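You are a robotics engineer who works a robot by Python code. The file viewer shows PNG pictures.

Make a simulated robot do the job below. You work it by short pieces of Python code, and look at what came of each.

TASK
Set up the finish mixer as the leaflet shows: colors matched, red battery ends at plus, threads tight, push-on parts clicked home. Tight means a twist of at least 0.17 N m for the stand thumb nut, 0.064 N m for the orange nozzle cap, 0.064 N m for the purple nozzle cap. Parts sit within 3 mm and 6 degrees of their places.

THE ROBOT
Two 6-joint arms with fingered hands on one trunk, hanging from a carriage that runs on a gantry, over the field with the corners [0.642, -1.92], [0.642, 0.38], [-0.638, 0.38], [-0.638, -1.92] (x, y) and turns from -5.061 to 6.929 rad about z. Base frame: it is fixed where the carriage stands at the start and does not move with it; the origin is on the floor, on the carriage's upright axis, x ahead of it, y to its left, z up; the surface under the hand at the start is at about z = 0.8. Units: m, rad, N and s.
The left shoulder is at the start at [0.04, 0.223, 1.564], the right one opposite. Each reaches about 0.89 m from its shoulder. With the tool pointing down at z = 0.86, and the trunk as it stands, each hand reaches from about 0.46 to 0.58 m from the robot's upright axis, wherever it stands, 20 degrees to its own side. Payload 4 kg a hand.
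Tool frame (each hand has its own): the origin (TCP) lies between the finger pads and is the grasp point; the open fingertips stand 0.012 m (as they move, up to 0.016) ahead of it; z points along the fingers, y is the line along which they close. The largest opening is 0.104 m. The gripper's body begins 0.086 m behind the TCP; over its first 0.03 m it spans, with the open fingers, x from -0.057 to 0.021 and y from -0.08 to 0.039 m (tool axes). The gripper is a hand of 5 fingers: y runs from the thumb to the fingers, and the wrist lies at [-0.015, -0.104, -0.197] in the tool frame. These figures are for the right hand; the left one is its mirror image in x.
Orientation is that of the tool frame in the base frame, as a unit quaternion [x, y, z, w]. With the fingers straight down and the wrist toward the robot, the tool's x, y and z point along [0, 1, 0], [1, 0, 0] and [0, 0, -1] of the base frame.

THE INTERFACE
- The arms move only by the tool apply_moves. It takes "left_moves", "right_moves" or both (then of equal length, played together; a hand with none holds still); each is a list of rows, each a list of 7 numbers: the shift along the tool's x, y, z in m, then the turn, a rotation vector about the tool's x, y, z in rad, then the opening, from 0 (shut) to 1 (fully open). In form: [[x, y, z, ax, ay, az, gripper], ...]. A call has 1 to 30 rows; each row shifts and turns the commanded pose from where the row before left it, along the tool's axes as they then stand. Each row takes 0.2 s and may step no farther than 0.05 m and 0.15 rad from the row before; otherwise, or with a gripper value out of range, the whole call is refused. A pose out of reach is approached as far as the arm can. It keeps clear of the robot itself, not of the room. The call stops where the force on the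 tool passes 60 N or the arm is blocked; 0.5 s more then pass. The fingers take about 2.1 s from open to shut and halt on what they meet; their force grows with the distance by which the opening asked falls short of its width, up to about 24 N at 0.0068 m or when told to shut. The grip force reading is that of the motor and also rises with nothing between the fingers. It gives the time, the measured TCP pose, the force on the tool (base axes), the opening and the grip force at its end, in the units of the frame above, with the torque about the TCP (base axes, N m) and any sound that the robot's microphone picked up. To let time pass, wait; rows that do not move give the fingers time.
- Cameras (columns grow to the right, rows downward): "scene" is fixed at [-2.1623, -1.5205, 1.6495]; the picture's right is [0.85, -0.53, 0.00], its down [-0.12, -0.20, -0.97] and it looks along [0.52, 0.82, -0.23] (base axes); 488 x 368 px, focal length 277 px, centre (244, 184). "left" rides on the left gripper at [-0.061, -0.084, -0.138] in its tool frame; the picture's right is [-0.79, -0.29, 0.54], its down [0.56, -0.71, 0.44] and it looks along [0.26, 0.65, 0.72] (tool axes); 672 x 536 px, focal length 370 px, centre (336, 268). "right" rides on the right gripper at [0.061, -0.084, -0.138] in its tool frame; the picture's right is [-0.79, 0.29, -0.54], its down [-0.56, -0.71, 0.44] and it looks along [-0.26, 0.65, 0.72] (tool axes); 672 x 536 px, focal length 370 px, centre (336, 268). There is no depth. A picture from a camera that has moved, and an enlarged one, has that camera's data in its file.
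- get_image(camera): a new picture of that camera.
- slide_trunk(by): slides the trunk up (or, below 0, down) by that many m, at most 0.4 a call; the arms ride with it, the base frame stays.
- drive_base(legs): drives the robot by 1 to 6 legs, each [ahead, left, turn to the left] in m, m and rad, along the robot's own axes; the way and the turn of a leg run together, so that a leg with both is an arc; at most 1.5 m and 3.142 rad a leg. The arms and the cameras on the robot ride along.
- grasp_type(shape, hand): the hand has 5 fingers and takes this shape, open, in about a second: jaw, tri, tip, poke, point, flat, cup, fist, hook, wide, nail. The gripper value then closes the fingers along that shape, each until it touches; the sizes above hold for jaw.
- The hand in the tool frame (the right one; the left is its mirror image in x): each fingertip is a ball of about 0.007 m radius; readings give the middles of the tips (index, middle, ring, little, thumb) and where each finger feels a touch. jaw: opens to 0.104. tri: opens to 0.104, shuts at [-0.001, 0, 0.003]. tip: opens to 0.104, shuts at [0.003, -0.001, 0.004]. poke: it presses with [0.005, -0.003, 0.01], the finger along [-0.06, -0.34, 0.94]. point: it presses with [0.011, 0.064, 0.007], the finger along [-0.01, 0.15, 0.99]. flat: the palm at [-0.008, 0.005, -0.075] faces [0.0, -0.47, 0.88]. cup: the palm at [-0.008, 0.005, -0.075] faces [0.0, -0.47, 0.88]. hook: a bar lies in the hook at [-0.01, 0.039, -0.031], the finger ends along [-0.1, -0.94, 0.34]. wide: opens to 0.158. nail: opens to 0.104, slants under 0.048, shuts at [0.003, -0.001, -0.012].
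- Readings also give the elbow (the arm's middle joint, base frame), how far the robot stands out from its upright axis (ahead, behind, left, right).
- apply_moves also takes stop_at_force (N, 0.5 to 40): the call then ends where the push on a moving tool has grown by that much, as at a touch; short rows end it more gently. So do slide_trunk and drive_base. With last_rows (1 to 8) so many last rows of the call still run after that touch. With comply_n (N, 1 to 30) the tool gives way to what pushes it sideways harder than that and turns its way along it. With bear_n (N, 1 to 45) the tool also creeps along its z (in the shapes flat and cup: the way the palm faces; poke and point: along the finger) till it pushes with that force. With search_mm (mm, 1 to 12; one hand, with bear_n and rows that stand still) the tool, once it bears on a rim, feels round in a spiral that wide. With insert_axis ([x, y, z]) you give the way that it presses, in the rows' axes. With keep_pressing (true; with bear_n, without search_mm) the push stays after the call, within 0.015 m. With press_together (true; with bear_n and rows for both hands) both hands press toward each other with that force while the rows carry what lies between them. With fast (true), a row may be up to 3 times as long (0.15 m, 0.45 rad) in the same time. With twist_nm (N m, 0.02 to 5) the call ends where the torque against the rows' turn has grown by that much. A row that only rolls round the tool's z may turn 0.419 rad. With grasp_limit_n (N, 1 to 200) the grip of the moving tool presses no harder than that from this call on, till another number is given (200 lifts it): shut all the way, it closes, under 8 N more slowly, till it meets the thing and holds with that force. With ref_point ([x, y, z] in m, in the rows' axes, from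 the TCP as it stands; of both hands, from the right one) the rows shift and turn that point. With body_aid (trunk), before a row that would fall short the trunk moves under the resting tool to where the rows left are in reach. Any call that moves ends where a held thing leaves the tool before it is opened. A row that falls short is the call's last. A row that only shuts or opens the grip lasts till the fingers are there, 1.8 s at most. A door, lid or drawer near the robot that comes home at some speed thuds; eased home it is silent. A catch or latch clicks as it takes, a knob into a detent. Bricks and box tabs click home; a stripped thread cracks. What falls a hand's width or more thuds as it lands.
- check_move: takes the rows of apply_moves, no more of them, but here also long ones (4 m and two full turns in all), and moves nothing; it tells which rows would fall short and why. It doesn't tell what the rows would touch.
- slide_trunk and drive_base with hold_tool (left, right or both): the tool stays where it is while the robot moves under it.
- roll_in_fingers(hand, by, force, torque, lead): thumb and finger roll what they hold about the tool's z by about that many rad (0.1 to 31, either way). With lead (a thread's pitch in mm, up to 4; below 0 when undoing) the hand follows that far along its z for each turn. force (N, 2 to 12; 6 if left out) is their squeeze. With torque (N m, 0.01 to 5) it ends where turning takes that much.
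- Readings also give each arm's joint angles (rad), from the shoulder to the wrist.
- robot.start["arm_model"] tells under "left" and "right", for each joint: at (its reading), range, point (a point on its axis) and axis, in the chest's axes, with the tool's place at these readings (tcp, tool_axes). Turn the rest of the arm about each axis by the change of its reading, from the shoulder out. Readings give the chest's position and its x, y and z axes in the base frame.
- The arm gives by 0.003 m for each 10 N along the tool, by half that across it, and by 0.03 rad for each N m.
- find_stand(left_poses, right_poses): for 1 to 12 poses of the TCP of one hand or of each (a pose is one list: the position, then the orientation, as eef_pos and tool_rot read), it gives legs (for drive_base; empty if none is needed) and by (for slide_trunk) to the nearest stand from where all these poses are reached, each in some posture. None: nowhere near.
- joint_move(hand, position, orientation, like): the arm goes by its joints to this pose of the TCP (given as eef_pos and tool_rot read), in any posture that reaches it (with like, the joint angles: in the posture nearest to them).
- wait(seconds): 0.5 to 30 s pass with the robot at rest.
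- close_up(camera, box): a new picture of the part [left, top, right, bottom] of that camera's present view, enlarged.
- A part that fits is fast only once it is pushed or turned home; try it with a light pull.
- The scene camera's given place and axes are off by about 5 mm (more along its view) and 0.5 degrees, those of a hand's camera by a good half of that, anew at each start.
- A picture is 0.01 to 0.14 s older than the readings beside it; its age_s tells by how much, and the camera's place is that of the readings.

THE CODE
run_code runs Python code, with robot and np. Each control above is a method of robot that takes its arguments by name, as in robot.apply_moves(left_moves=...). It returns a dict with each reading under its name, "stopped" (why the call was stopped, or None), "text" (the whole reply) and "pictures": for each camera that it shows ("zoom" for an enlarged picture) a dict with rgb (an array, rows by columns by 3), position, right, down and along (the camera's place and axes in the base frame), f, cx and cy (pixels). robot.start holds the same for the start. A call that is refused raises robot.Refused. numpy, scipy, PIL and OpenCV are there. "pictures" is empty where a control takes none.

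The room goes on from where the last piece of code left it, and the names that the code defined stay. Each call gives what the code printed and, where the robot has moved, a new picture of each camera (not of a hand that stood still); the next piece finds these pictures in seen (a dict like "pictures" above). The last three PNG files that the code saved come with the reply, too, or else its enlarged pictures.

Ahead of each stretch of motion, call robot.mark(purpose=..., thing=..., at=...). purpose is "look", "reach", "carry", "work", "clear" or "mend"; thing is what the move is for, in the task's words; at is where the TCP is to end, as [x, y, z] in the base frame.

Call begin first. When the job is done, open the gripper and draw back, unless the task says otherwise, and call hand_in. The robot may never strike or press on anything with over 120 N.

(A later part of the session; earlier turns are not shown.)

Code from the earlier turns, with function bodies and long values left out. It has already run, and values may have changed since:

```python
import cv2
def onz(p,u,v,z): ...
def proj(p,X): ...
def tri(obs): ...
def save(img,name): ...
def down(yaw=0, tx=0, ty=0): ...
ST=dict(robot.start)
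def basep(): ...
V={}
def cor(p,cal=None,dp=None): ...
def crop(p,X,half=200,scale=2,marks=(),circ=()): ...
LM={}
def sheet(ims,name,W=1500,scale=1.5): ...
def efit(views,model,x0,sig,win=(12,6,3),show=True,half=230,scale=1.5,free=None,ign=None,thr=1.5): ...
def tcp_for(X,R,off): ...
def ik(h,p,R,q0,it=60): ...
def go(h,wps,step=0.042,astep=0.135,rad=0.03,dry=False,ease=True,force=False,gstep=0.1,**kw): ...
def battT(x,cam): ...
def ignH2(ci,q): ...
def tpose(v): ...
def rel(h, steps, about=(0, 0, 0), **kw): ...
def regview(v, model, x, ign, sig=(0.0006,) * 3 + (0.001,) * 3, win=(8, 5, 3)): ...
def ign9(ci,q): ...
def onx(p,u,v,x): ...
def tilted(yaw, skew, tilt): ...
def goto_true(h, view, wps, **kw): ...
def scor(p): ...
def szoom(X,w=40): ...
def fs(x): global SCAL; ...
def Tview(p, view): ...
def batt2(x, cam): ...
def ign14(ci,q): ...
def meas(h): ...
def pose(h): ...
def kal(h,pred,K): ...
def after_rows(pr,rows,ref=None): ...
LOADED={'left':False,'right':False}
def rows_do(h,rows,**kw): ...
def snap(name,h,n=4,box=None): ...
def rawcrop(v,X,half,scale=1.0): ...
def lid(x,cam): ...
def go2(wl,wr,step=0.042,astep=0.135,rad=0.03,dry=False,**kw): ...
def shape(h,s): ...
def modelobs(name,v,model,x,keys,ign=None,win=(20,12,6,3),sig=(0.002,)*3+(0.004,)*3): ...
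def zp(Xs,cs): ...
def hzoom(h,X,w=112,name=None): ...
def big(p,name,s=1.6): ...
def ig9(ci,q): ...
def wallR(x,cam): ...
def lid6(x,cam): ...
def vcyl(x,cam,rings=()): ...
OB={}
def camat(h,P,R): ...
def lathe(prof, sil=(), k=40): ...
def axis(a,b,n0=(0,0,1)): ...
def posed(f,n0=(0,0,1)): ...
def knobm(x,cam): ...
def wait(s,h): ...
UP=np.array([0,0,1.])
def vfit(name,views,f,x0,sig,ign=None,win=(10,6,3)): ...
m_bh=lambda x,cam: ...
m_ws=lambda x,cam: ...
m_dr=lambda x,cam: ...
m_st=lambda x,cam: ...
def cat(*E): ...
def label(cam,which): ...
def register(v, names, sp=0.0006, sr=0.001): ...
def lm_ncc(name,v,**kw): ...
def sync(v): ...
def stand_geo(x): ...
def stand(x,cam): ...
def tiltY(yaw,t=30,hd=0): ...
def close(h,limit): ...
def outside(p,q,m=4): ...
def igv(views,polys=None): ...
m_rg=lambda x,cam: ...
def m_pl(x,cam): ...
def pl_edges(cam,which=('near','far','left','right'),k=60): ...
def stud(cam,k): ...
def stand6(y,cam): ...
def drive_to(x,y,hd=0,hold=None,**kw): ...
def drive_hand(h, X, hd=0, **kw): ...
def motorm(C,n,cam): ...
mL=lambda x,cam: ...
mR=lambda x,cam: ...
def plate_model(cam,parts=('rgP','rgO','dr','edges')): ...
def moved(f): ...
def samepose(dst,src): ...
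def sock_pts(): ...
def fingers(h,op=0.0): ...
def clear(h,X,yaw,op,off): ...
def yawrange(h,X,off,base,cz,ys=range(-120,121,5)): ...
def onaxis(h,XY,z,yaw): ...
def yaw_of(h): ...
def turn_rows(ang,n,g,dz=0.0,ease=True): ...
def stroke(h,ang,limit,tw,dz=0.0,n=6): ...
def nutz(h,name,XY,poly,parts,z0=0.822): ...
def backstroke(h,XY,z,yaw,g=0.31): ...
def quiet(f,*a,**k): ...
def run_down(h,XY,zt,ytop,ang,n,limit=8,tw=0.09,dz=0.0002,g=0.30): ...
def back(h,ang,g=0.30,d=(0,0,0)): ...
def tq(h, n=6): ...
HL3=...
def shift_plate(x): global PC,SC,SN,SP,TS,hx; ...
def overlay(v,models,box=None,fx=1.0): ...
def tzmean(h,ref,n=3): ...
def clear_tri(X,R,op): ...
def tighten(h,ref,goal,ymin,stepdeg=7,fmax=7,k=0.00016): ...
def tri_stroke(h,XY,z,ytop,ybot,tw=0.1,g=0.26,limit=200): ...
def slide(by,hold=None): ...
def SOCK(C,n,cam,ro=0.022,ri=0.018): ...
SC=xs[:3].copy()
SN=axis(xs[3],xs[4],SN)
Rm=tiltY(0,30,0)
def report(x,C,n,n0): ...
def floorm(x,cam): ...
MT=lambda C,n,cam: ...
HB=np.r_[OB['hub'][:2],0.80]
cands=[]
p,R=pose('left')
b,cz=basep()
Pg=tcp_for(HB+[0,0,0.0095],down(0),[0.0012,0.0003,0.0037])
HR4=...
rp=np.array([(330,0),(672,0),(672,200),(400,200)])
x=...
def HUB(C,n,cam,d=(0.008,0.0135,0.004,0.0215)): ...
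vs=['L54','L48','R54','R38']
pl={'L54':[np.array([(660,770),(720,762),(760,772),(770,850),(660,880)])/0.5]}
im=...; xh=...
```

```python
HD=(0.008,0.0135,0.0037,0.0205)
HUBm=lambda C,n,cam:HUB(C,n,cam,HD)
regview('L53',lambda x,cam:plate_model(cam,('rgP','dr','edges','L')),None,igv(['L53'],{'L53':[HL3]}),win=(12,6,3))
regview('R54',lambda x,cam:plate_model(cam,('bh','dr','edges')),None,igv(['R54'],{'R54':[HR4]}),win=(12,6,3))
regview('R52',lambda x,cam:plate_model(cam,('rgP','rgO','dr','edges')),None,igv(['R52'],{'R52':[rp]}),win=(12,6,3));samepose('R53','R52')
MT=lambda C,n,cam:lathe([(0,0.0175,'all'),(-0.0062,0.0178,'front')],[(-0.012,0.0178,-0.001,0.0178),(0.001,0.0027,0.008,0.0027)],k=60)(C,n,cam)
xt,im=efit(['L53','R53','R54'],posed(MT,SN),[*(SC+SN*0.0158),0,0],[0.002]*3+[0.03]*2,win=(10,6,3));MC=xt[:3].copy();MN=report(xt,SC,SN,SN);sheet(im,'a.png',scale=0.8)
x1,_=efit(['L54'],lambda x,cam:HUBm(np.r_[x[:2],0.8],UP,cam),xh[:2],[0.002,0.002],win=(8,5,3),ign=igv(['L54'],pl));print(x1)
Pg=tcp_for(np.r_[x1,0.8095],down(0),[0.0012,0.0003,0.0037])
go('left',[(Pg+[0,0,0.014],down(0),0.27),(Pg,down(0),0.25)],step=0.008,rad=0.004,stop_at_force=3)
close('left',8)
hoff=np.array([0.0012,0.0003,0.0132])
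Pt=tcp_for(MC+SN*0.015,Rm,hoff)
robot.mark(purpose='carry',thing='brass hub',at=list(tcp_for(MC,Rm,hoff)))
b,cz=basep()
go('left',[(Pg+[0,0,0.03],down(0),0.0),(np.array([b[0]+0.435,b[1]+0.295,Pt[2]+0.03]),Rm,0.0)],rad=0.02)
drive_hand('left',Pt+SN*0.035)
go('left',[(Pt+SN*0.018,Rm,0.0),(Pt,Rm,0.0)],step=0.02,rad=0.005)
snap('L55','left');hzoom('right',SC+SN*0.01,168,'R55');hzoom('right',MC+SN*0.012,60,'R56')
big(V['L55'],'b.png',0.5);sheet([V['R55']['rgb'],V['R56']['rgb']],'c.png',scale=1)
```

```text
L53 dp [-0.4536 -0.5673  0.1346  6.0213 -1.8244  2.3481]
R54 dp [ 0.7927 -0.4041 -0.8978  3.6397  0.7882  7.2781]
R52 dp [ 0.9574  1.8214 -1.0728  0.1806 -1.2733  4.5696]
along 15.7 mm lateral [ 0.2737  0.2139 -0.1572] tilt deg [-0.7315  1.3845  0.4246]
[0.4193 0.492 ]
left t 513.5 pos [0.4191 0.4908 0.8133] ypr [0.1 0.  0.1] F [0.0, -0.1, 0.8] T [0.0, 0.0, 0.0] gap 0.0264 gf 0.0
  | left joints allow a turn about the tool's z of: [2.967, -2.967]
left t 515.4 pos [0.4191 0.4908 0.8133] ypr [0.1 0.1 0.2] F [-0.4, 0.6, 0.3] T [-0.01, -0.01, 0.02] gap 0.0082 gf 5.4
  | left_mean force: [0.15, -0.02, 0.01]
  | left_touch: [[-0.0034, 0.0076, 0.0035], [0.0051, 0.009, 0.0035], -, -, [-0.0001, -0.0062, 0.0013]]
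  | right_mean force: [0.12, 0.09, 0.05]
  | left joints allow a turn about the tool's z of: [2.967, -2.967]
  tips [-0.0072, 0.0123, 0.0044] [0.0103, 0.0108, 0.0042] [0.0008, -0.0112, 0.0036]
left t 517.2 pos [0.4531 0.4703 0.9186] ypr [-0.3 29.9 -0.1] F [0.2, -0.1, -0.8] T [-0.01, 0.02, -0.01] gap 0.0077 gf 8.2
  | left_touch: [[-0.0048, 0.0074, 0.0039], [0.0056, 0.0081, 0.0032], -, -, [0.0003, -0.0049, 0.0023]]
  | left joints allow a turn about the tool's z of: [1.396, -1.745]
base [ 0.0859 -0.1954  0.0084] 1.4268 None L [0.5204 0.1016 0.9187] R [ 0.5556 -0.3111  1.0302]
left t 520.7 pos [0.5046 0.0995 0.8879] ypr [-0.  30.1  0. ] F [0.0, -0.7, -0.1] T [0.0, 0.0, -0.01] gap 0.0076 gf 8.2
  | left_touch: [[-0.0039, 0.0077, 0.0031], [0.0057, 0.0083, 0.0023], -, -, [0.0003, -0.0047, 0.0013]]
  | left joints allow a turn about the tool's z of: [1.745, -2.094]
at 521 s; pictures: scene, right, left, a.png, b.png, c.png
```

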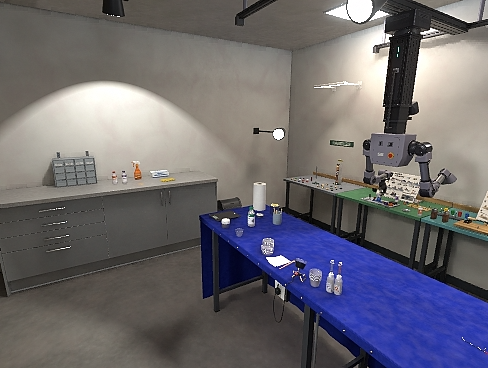

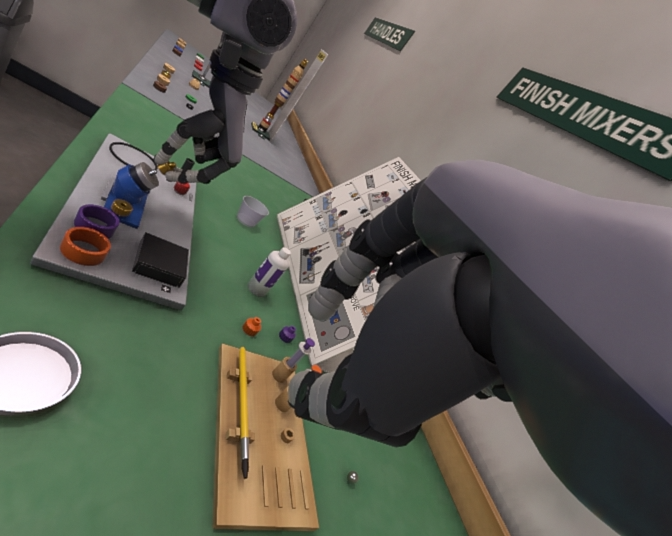

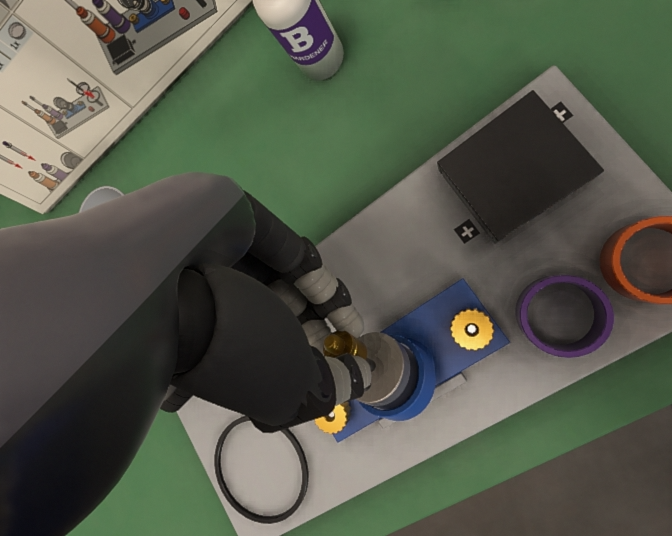

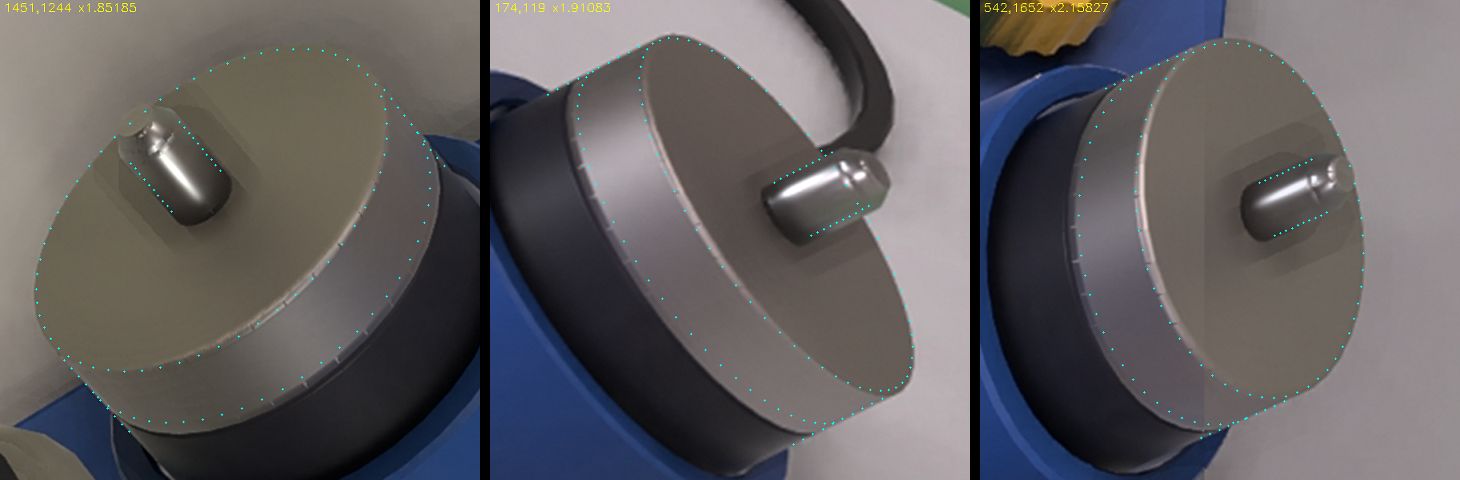

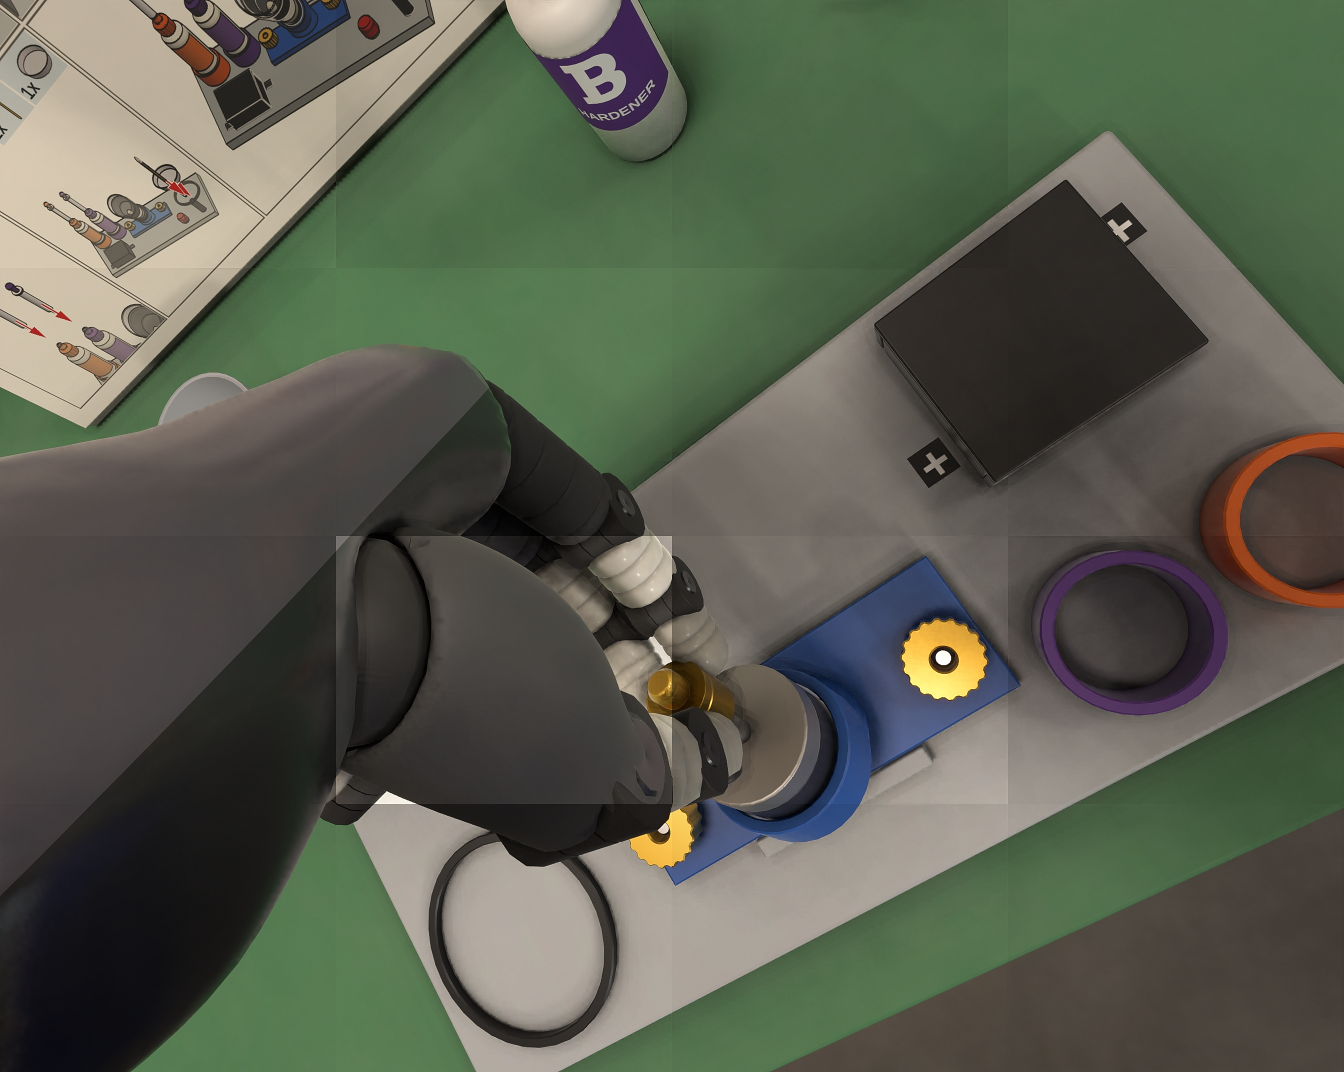

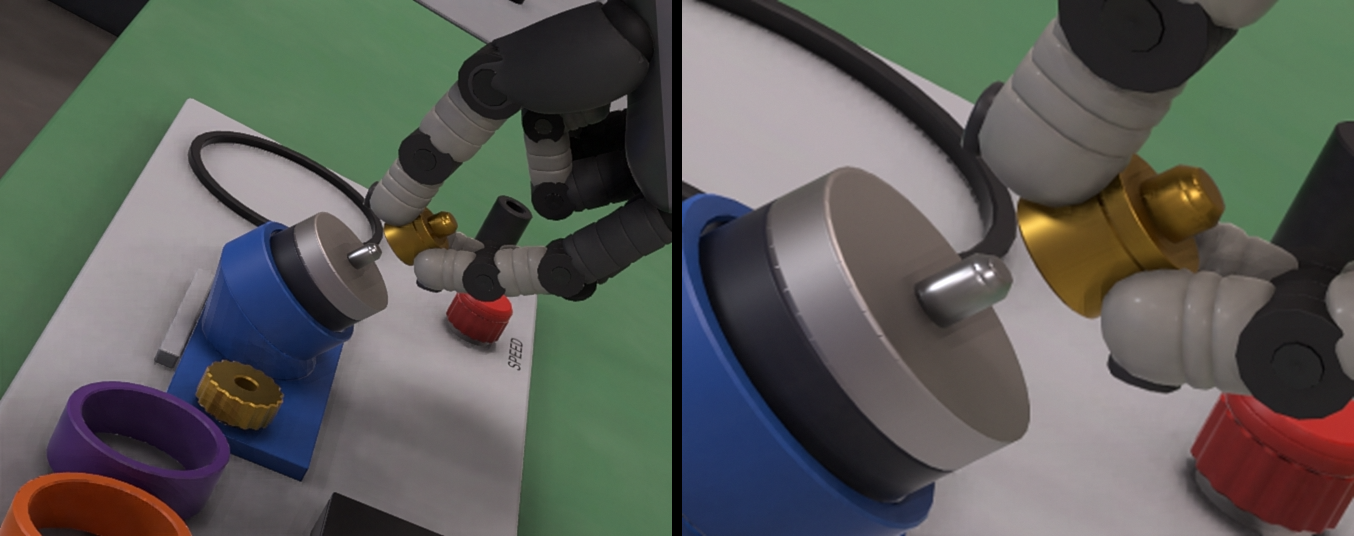

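```python
HLh=np.array([(0,440),(380,335),(480,365),(620,470),(720,620),(735,690),(745,750),(720,795),(660,840),(540,870),(320,830),(130,1072),(0,1072)])/0.5
regview('L55',lambda x,cam:plate_model(cam,('rgP','rgO','dr','edges','L')),None,igv(['L55'],{'L55':[HLh]}),win=(14,8,4))
rp=np.array([(365,190),(470,20),(672,0),(672,230),(600,305),(410,300),(380,240),(320,212),(270,240),(330,335),(390,300)])
regview('R55',lambda x,cam:cat(plate_model(cam,('rgP','rgO','dr','edges')),SOCK(SC,SN,cam,0.0218)),None,igv(['R55'],{'R55':[rp]}),win=(10,6,3));samepose('R56','R55')
MT=lambda C,n,cam:lathe([(0,0.0175,'all'),(-0.0072,0.0178,'front')],[(-0.012,0.0178,-0.001,0.0178),(0.001,0.003,0.008,0.003)],k=60)(C,n,cam)
vs=['L55','R56']
xt,im=efit(vs,posed(MT,SN),[*MC,0,0],[0.001]*3+[0.01]*2,win=(8,5,3),ign=igv(vs,{'L55':[HLh]}));print((xt[:3]-MC)*1e3);MN=report(xt,SC,SN,SN)
P,R=tpose('L55')
pl={'L55':[np.array([(600,680),(645,705),(690,712),(720,708),(745,730),(745,800),(600,800)])/0.5],'R56':[np.array([(295,130),(380,0),(560,0),(450,160),(390,205),(330,190)]),np.array([(418,315),(450,275),(520,265),(672,250),(672,400),(430,390)])]}
x,im2=efit(vs,posed(HUBm,SN),[*(P+R@hoff),0,0],[0.002]*3+[0.08]*2,win=(14,8,4,3),ign=igv(vs,pl))
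nn=report(x,xt[:3],MN,SN);print(R.T@(x[:3]-P))
sheet(im+im2,'a.png',scale=1)
```

```text
L55 dp [ 0.3439  0.719  -0.2969  5.2205 -0.2329  1.121 ]
R55 dp [ 1.8316  1.3223 -0.8138  0.5392 -1.2403  4.5532]
[ 0.1435 -0.2304  0.1621]
along 16.0 mm lateral [ 0.3111 -0.016  -0.1793] tilt deg [-0.0274 -0.0222  0.0157]
along 14.5 mm lateral [ 0.3067  0.0714 -0.1767] tilt deg [ 2.1     3.1504 -1.2022]
[0.     0.0003 0.0133]
at 521 s; pictures: a.png
```

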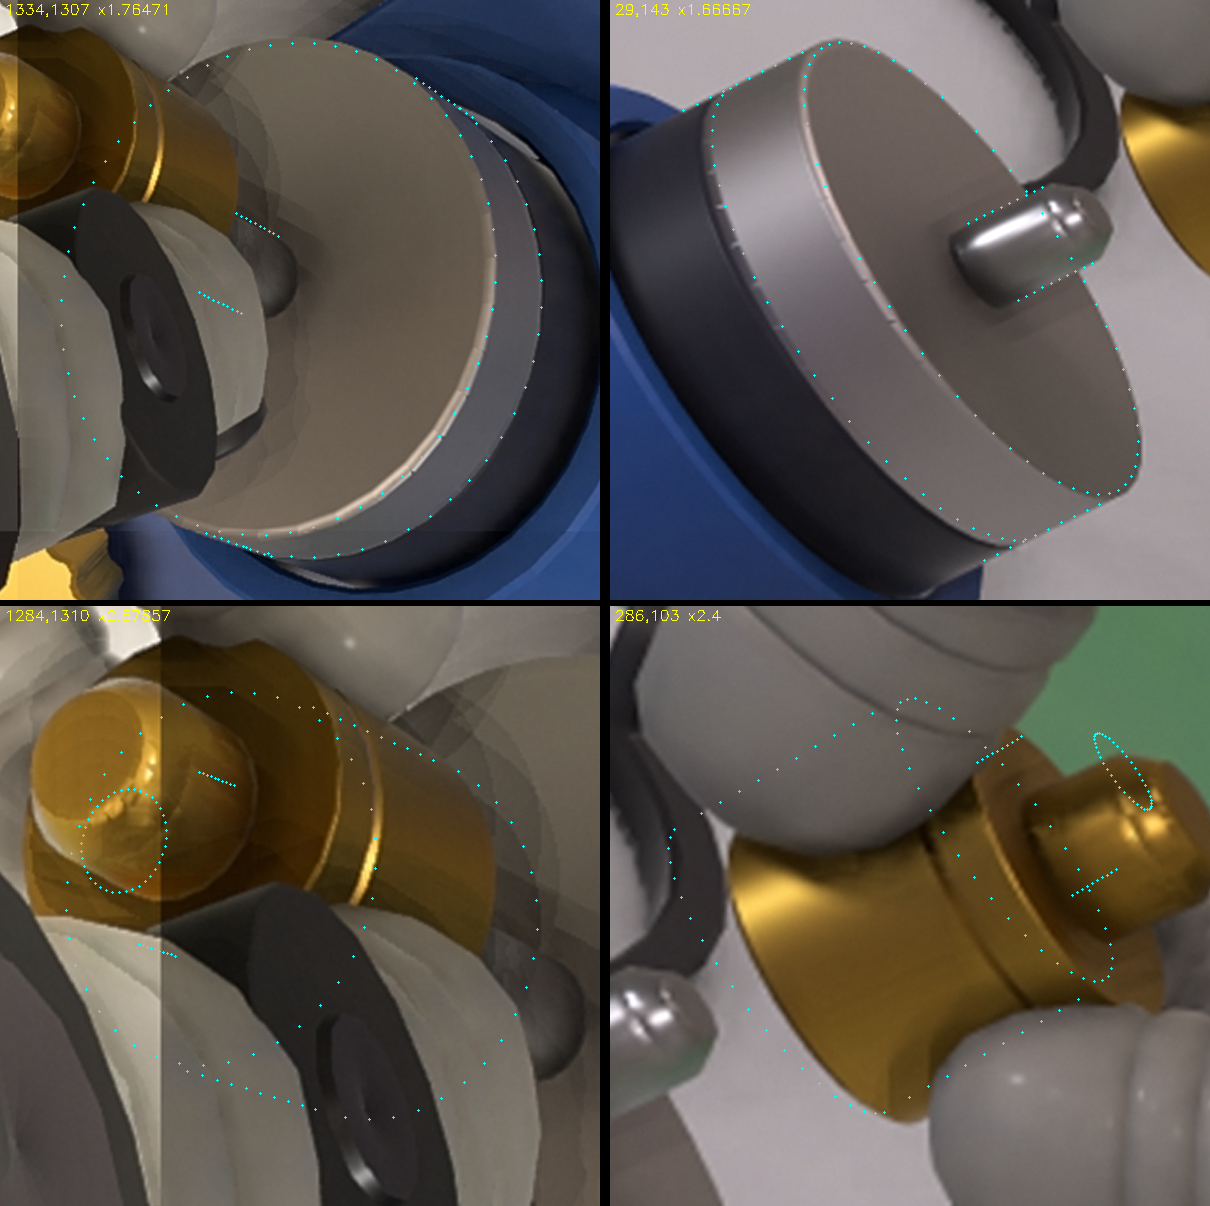

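```python
Xp,e=tri([(cor(V['L55']),1317.6,1361.9),(cor(V['R56']),527,187)]);print(Xp,e,R.T@(Xp-P))
x,im2=efit(vs,posed(HUBm,SN),[*(Xp-SN*0.0205),0,0],[0.002]*3+[0.08]*2,win=(10,6,4,3),ign=igv(vs,pl))
nn=report(x,xt[:3],MN,SN);print(R.T@(x[:3]-P))
sheet(im2,'a.png',scale=1)
```

```text
[0.5114 0.1002 0.8946] [0.00036932763131235447, 0.00036932763131224193] [-0.0001  0.0021 -0.0093]
along 16.3 mm lateral [ 1.6859  0.8059 -0.97  ] tilt deg [-0.6768 -0.5694  0.3887]
[0.0008 0.0019 0.0115]
at 521 s; pictures: a.png
```

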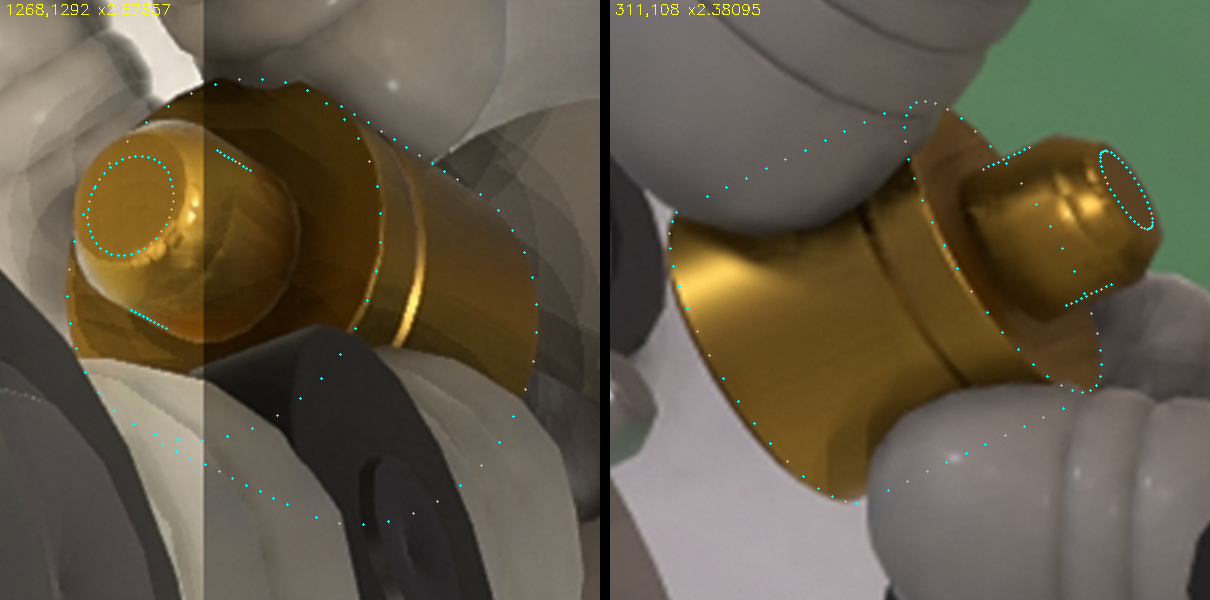

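```python
hoff=R.T@(x[:3]-P);sync('L55');MC=xt[:3].copy();d=MC-x[:3];rv=np.degrees(np.cross(nn,SN))
robot.mark(purpose='work',thing='brass hub',at=list(P+d))
r=rel('left',[(d+SN*0.013,rv),(d-SN*0.002,rv)],about=hoff,step=0.002,ease=False,rad=0.001,stop_at_force=7)
p,R=pose('left');print('height',((p+R@hoff)-MC)@SN)
hzoom('right',MC+SN*0.008,60,'R57');samepose('R57','R55');hzoom('left',MC+SN*0.008,140,'L56');sheet([V['R57']['rgb'],V['L56']['rgb']],'a.png',scale=1)
```

```text
left t 523.1 pos [0.4957 0.0984 0.8745] ypr [-0.1 29.5 -0.9] F [1.1, 1.5, 2.9] T [0.02, 0.03, 0.04] gap 0.0077 gf 8.5
  | left_touch: [[-0.0043, 0.0085, 0.0035], [0.0056, 0.0079, 0.003], -, -, [-0.0005, -0.0096, 0.0051]]
  | left joints allow a turn about the tool's z of: [1.745, -2.269]
  | heard: snap
height 0.0003059038019229402
at 523 s; pictures: scene, left, a.png
```

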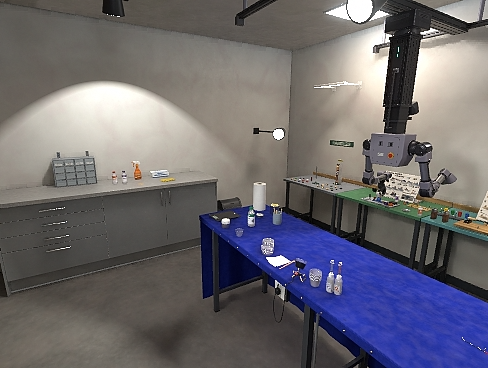

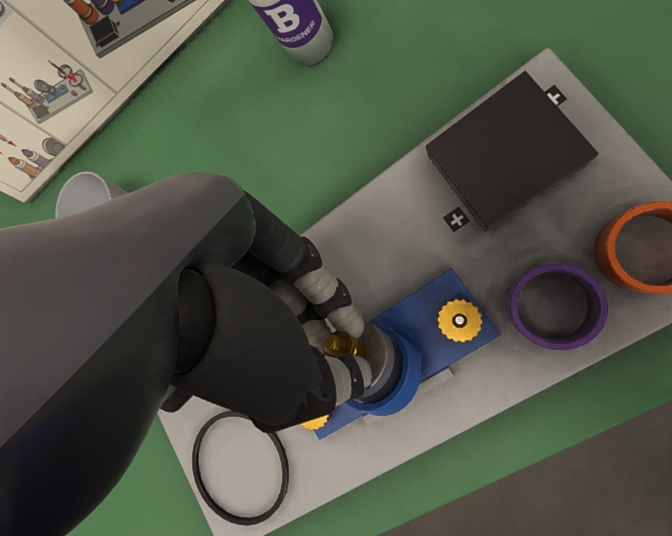

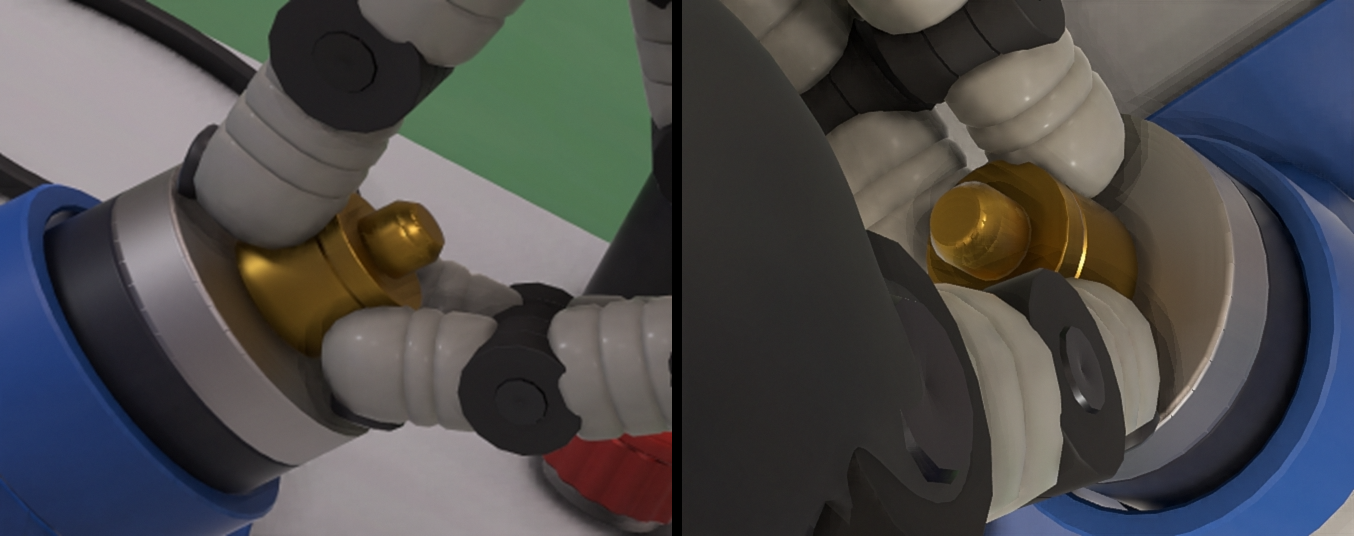

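```python
def views_of(X,n=12,after=None):
    c=[]
    for v,p in V.items():
        if p.get('h') in('left','right'):
            q=cor(p);u=proj(q,X);H,W=q['rgb'].shape[:2];dd=(X-q['position'])@q['along']
            if dd>0 and 20<u[0]<W-20 and 20<u[1]<H-20: c.append((q['f']/dd,v))
    c.sort(reverse=True);return c[:n]
def gallery(X,half,n=16,name='a.png',size=360):
    c=views_of(X,n);ims=[]
    for s,v in c:
        im=cv2.resize(crop(cor(V[v]),X,int(s*half),1),(size,size));cv2.putText(im,v,(4,size-8),0,0.7,(0,255,255),2);ims.append(im)
    sheet(ims,name,scale=1)
gallery(np.array([0.86,0.405,0.815]),0.045,24,'a.png',240)
gallery(np.array([0.678,0.232,0.82]),0.045,30,'b.png',240)
```

```text
at 523 s; pictures: a.png, b.png
```

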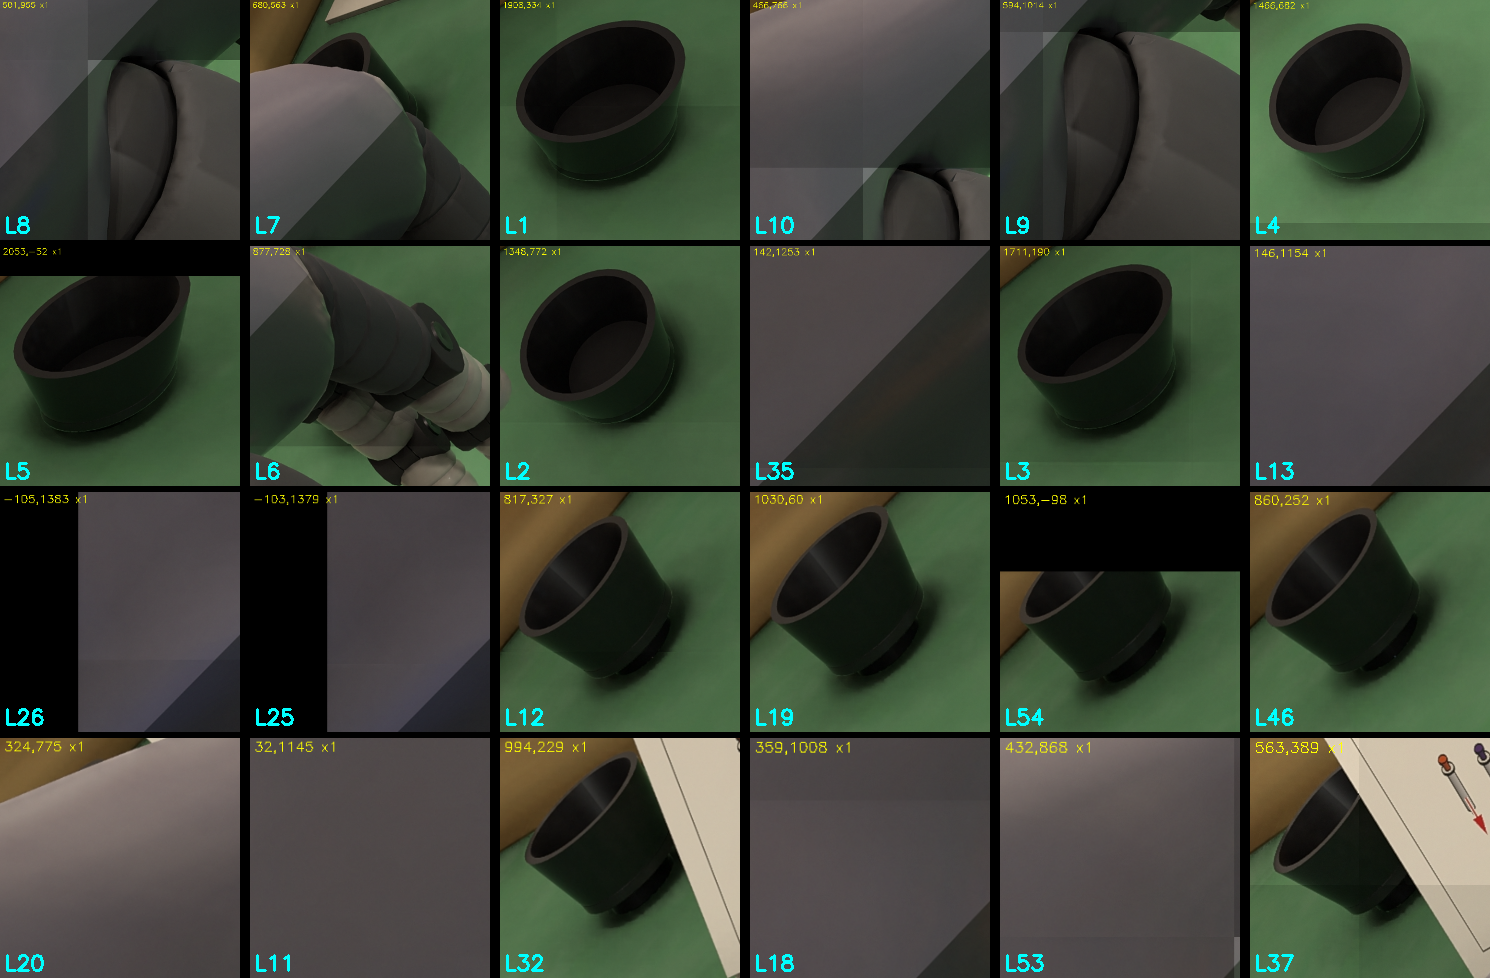

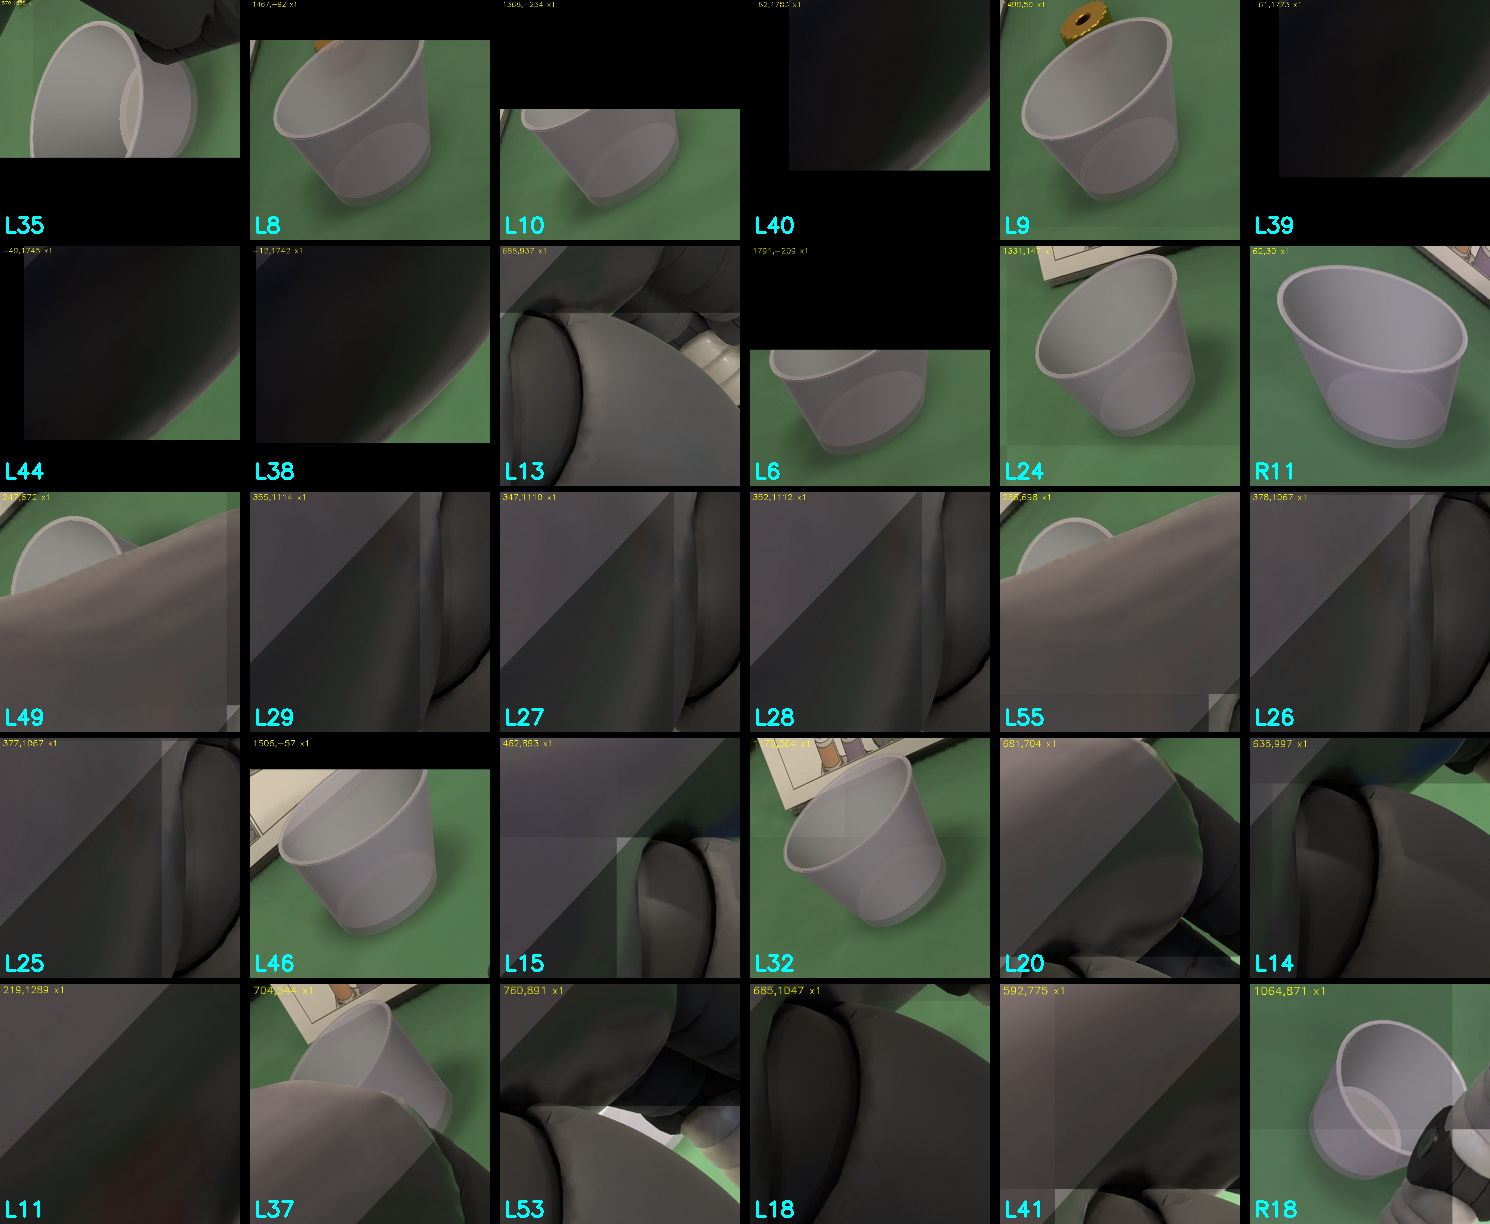

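```python
def HOLD(C,n,cam,d):
    h,rt,ri,zb,rb,r0=d
    return lathe([(h-0.0003,rt,'back'),(h,ri,'all'),(zb,rb,'front')],[(zb+0.004,rb+(rt-rb)*0.004/(h-zb),h-0.001,rt)],k=50)(C,n,cam)
def gal_px(v,X,half,size,uv):
    q=cor(V[v]);s=q['f']/((X-q['position'])@q['along']);hh=int(s*half);c=proj(q,X);return (q,int(c[0])-hh+uv[0]*2*hh/size,int(c[1])-hh+uv[1]*2*hh/size)
X0=np.array([0.86,0.405,0.815])
Xr,e=tri([gal_px(v,X0,0.045,240,uv) for v,uv in(('L1',(100,81)),('L4',(90,87)),('L2',(87,88)),('L12',(74,84)),('L19',(80,73)))]);print(Xr,np.round(e,4))
vs=['L1','L2','L3','L4','L12','L19','L46']
xo,im=efit(vs,lambda x,cam:HOLD(np.r_[x[:2],0.8],UP,cam,x[2:]),[*Xr[:2],Xr[2]-0.8,0.026,0.0235,0.008,0.021,0.013],[0.003,0.003,0.003,0.002,0.002,0.003,0.002,0.002],win=(20,12,6,3),thr=0.8);print(xo)
sheet(im,'a.png',scale=0.6)
def CUP(C,n,cam,d):
    h,rt,ri,rb=d
    return lathe([(h-0.0003,rt,'all'),(h,ri,'all'),(0.0003,rb,'front')],[(0.003,rb+(rt-rb)*0.003/h,h-0.002,rt-0.0003)],k=50)(C,n,cam)
X1=np.array([0.678,0.232,0.82])
Xr,e=tri([gal_px(v,X1,0.045,240,uv) for v,uv in(('L9',(97,78)),('L24',(106,71)),('R11',(122,73)),('L32',(98,74)))]);print(Xr,np.round(e,4))
vs=['L9','L8','L24','R11','L32','L46','R45']
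xc,im=efit(vs,lambda x,cam:CUP(np.r_[x[:2],0.8],UP,cam,x[2:]),[*Xr[:2],Xr[2]-0.8,0.025,0.0235,0.017],[0.003,0.003,0.003,0.002,0.002,0.002],win=(20,12,6,3),thr=0.8,ign=igv(vs));print(xc)
sheet(im,'b.png',scale=0.6)
```

```text
[0.8643 0.4068 0.8347] [0.0004 0.0001 0.0003 0.0004 0.0003]
[0.8653 0.4075 0.0349 0.0277 0.0245 0.0065 0.0223 0.013 ]
[0.6807 0.2301 0.8388] [0.0007 0.0008 0.0009 0.0006]
[0.6815 0.2309 0.0396 0.0279 0.0279 0.0195]
at 523 s; pictures: a.png, b.png
```

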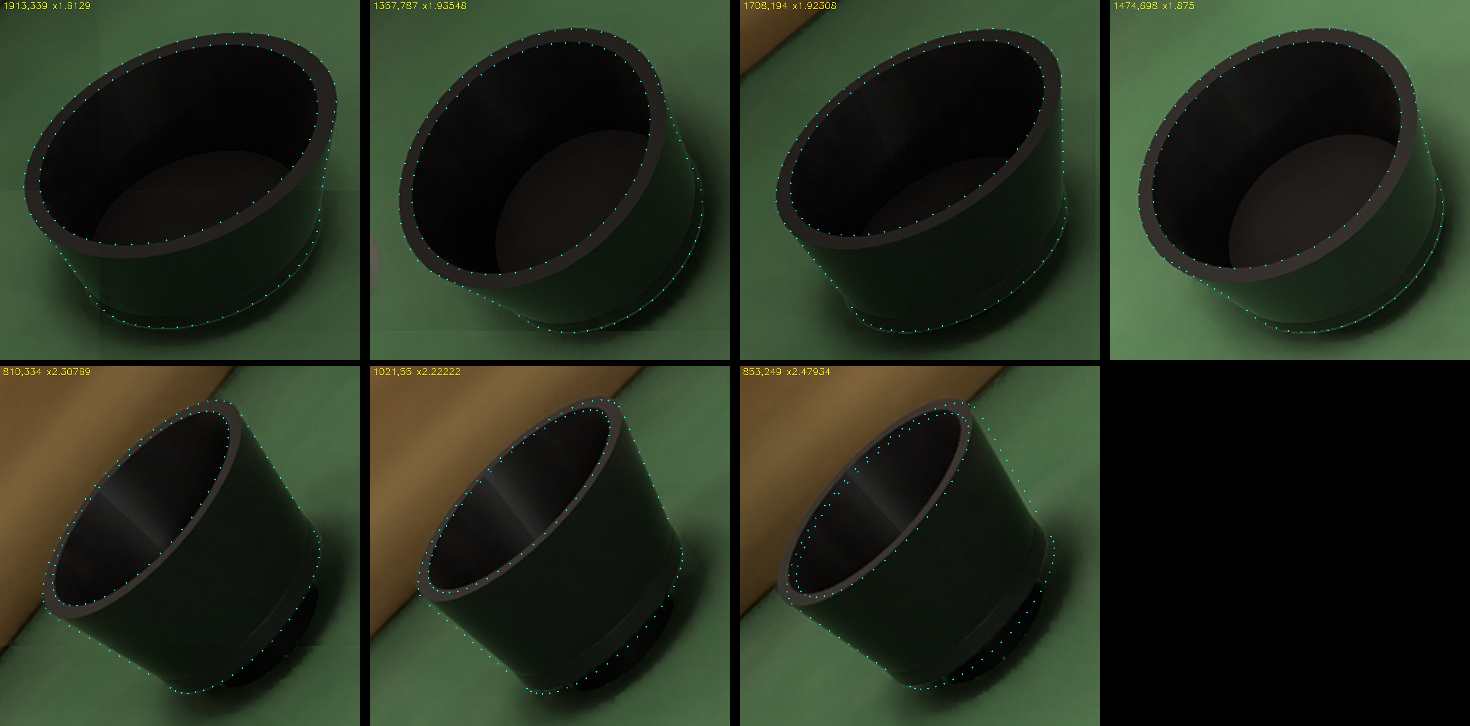

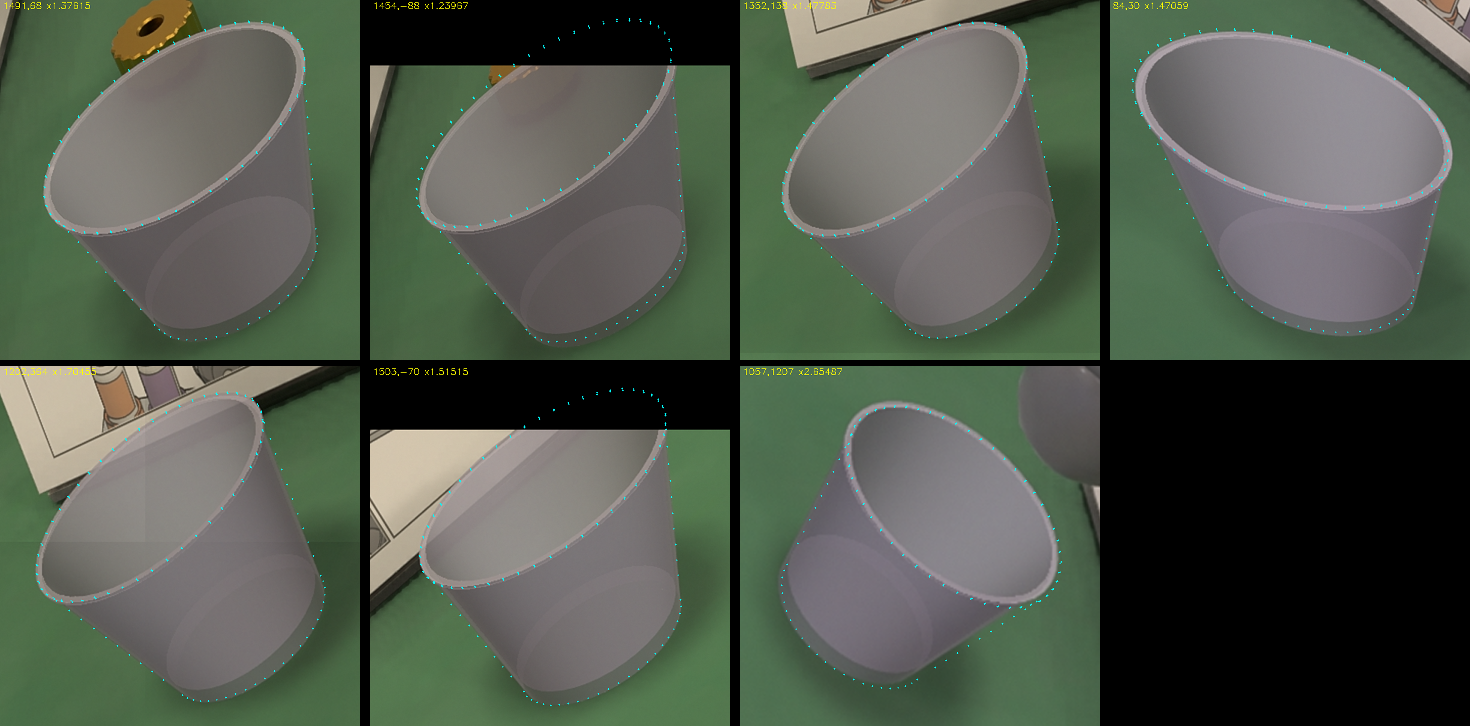

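```python
HO=np.r_[xo[:2],0.8];HOD=tuple(xo[2:]);CU=np.r_[xc[:2],0.8];CUD=(0.0396,0.0281,0.0263,0.0193)
for k in('lf_br','lf_c1','lf_c2','lf_red','foot'): print(k,LM[k])
p=cor(V['L46']);print('rail foot',onz(p,335/0.5,297/0.5,0.8),onz(p,560/0.5,90/0.5,0.8),'leaflet corner',onz(p,660/0.5,180/0.5,0.8))
X,e=tri([(cor(V['L46']),272/0.5,258/0.5),(cor(V['L54']),347/0.5,125/0.5)]);print('rail top back',X,e)
# leaflet top corner
save(crop(cor(V['R41']),[0.88,0.1,1.04],500,1.2),'a.png')
```

```text
lf_br [ 0.7784 -0.0751  0.8297]
lf_c1 [ 0.7739 -0.0845  0.822 ]
lf_c2 [ 0.7681 -0.0904  0.8119]
lf_red [ 0.7783 -0.0547  0.8296]
foot [ 0.9541 -0.1007  0.8042]
rail foot [0.9802 0.5804 0.8   ] [0.9708 0.3392 0.8   ] leaflet corner [0.7678 0.32   0.8   ]
rail top back [0.9978 0.5944 0.8454] [0.001032205227733749, 0.0010322052277331108]
at 523 s; pictures: a.png
```

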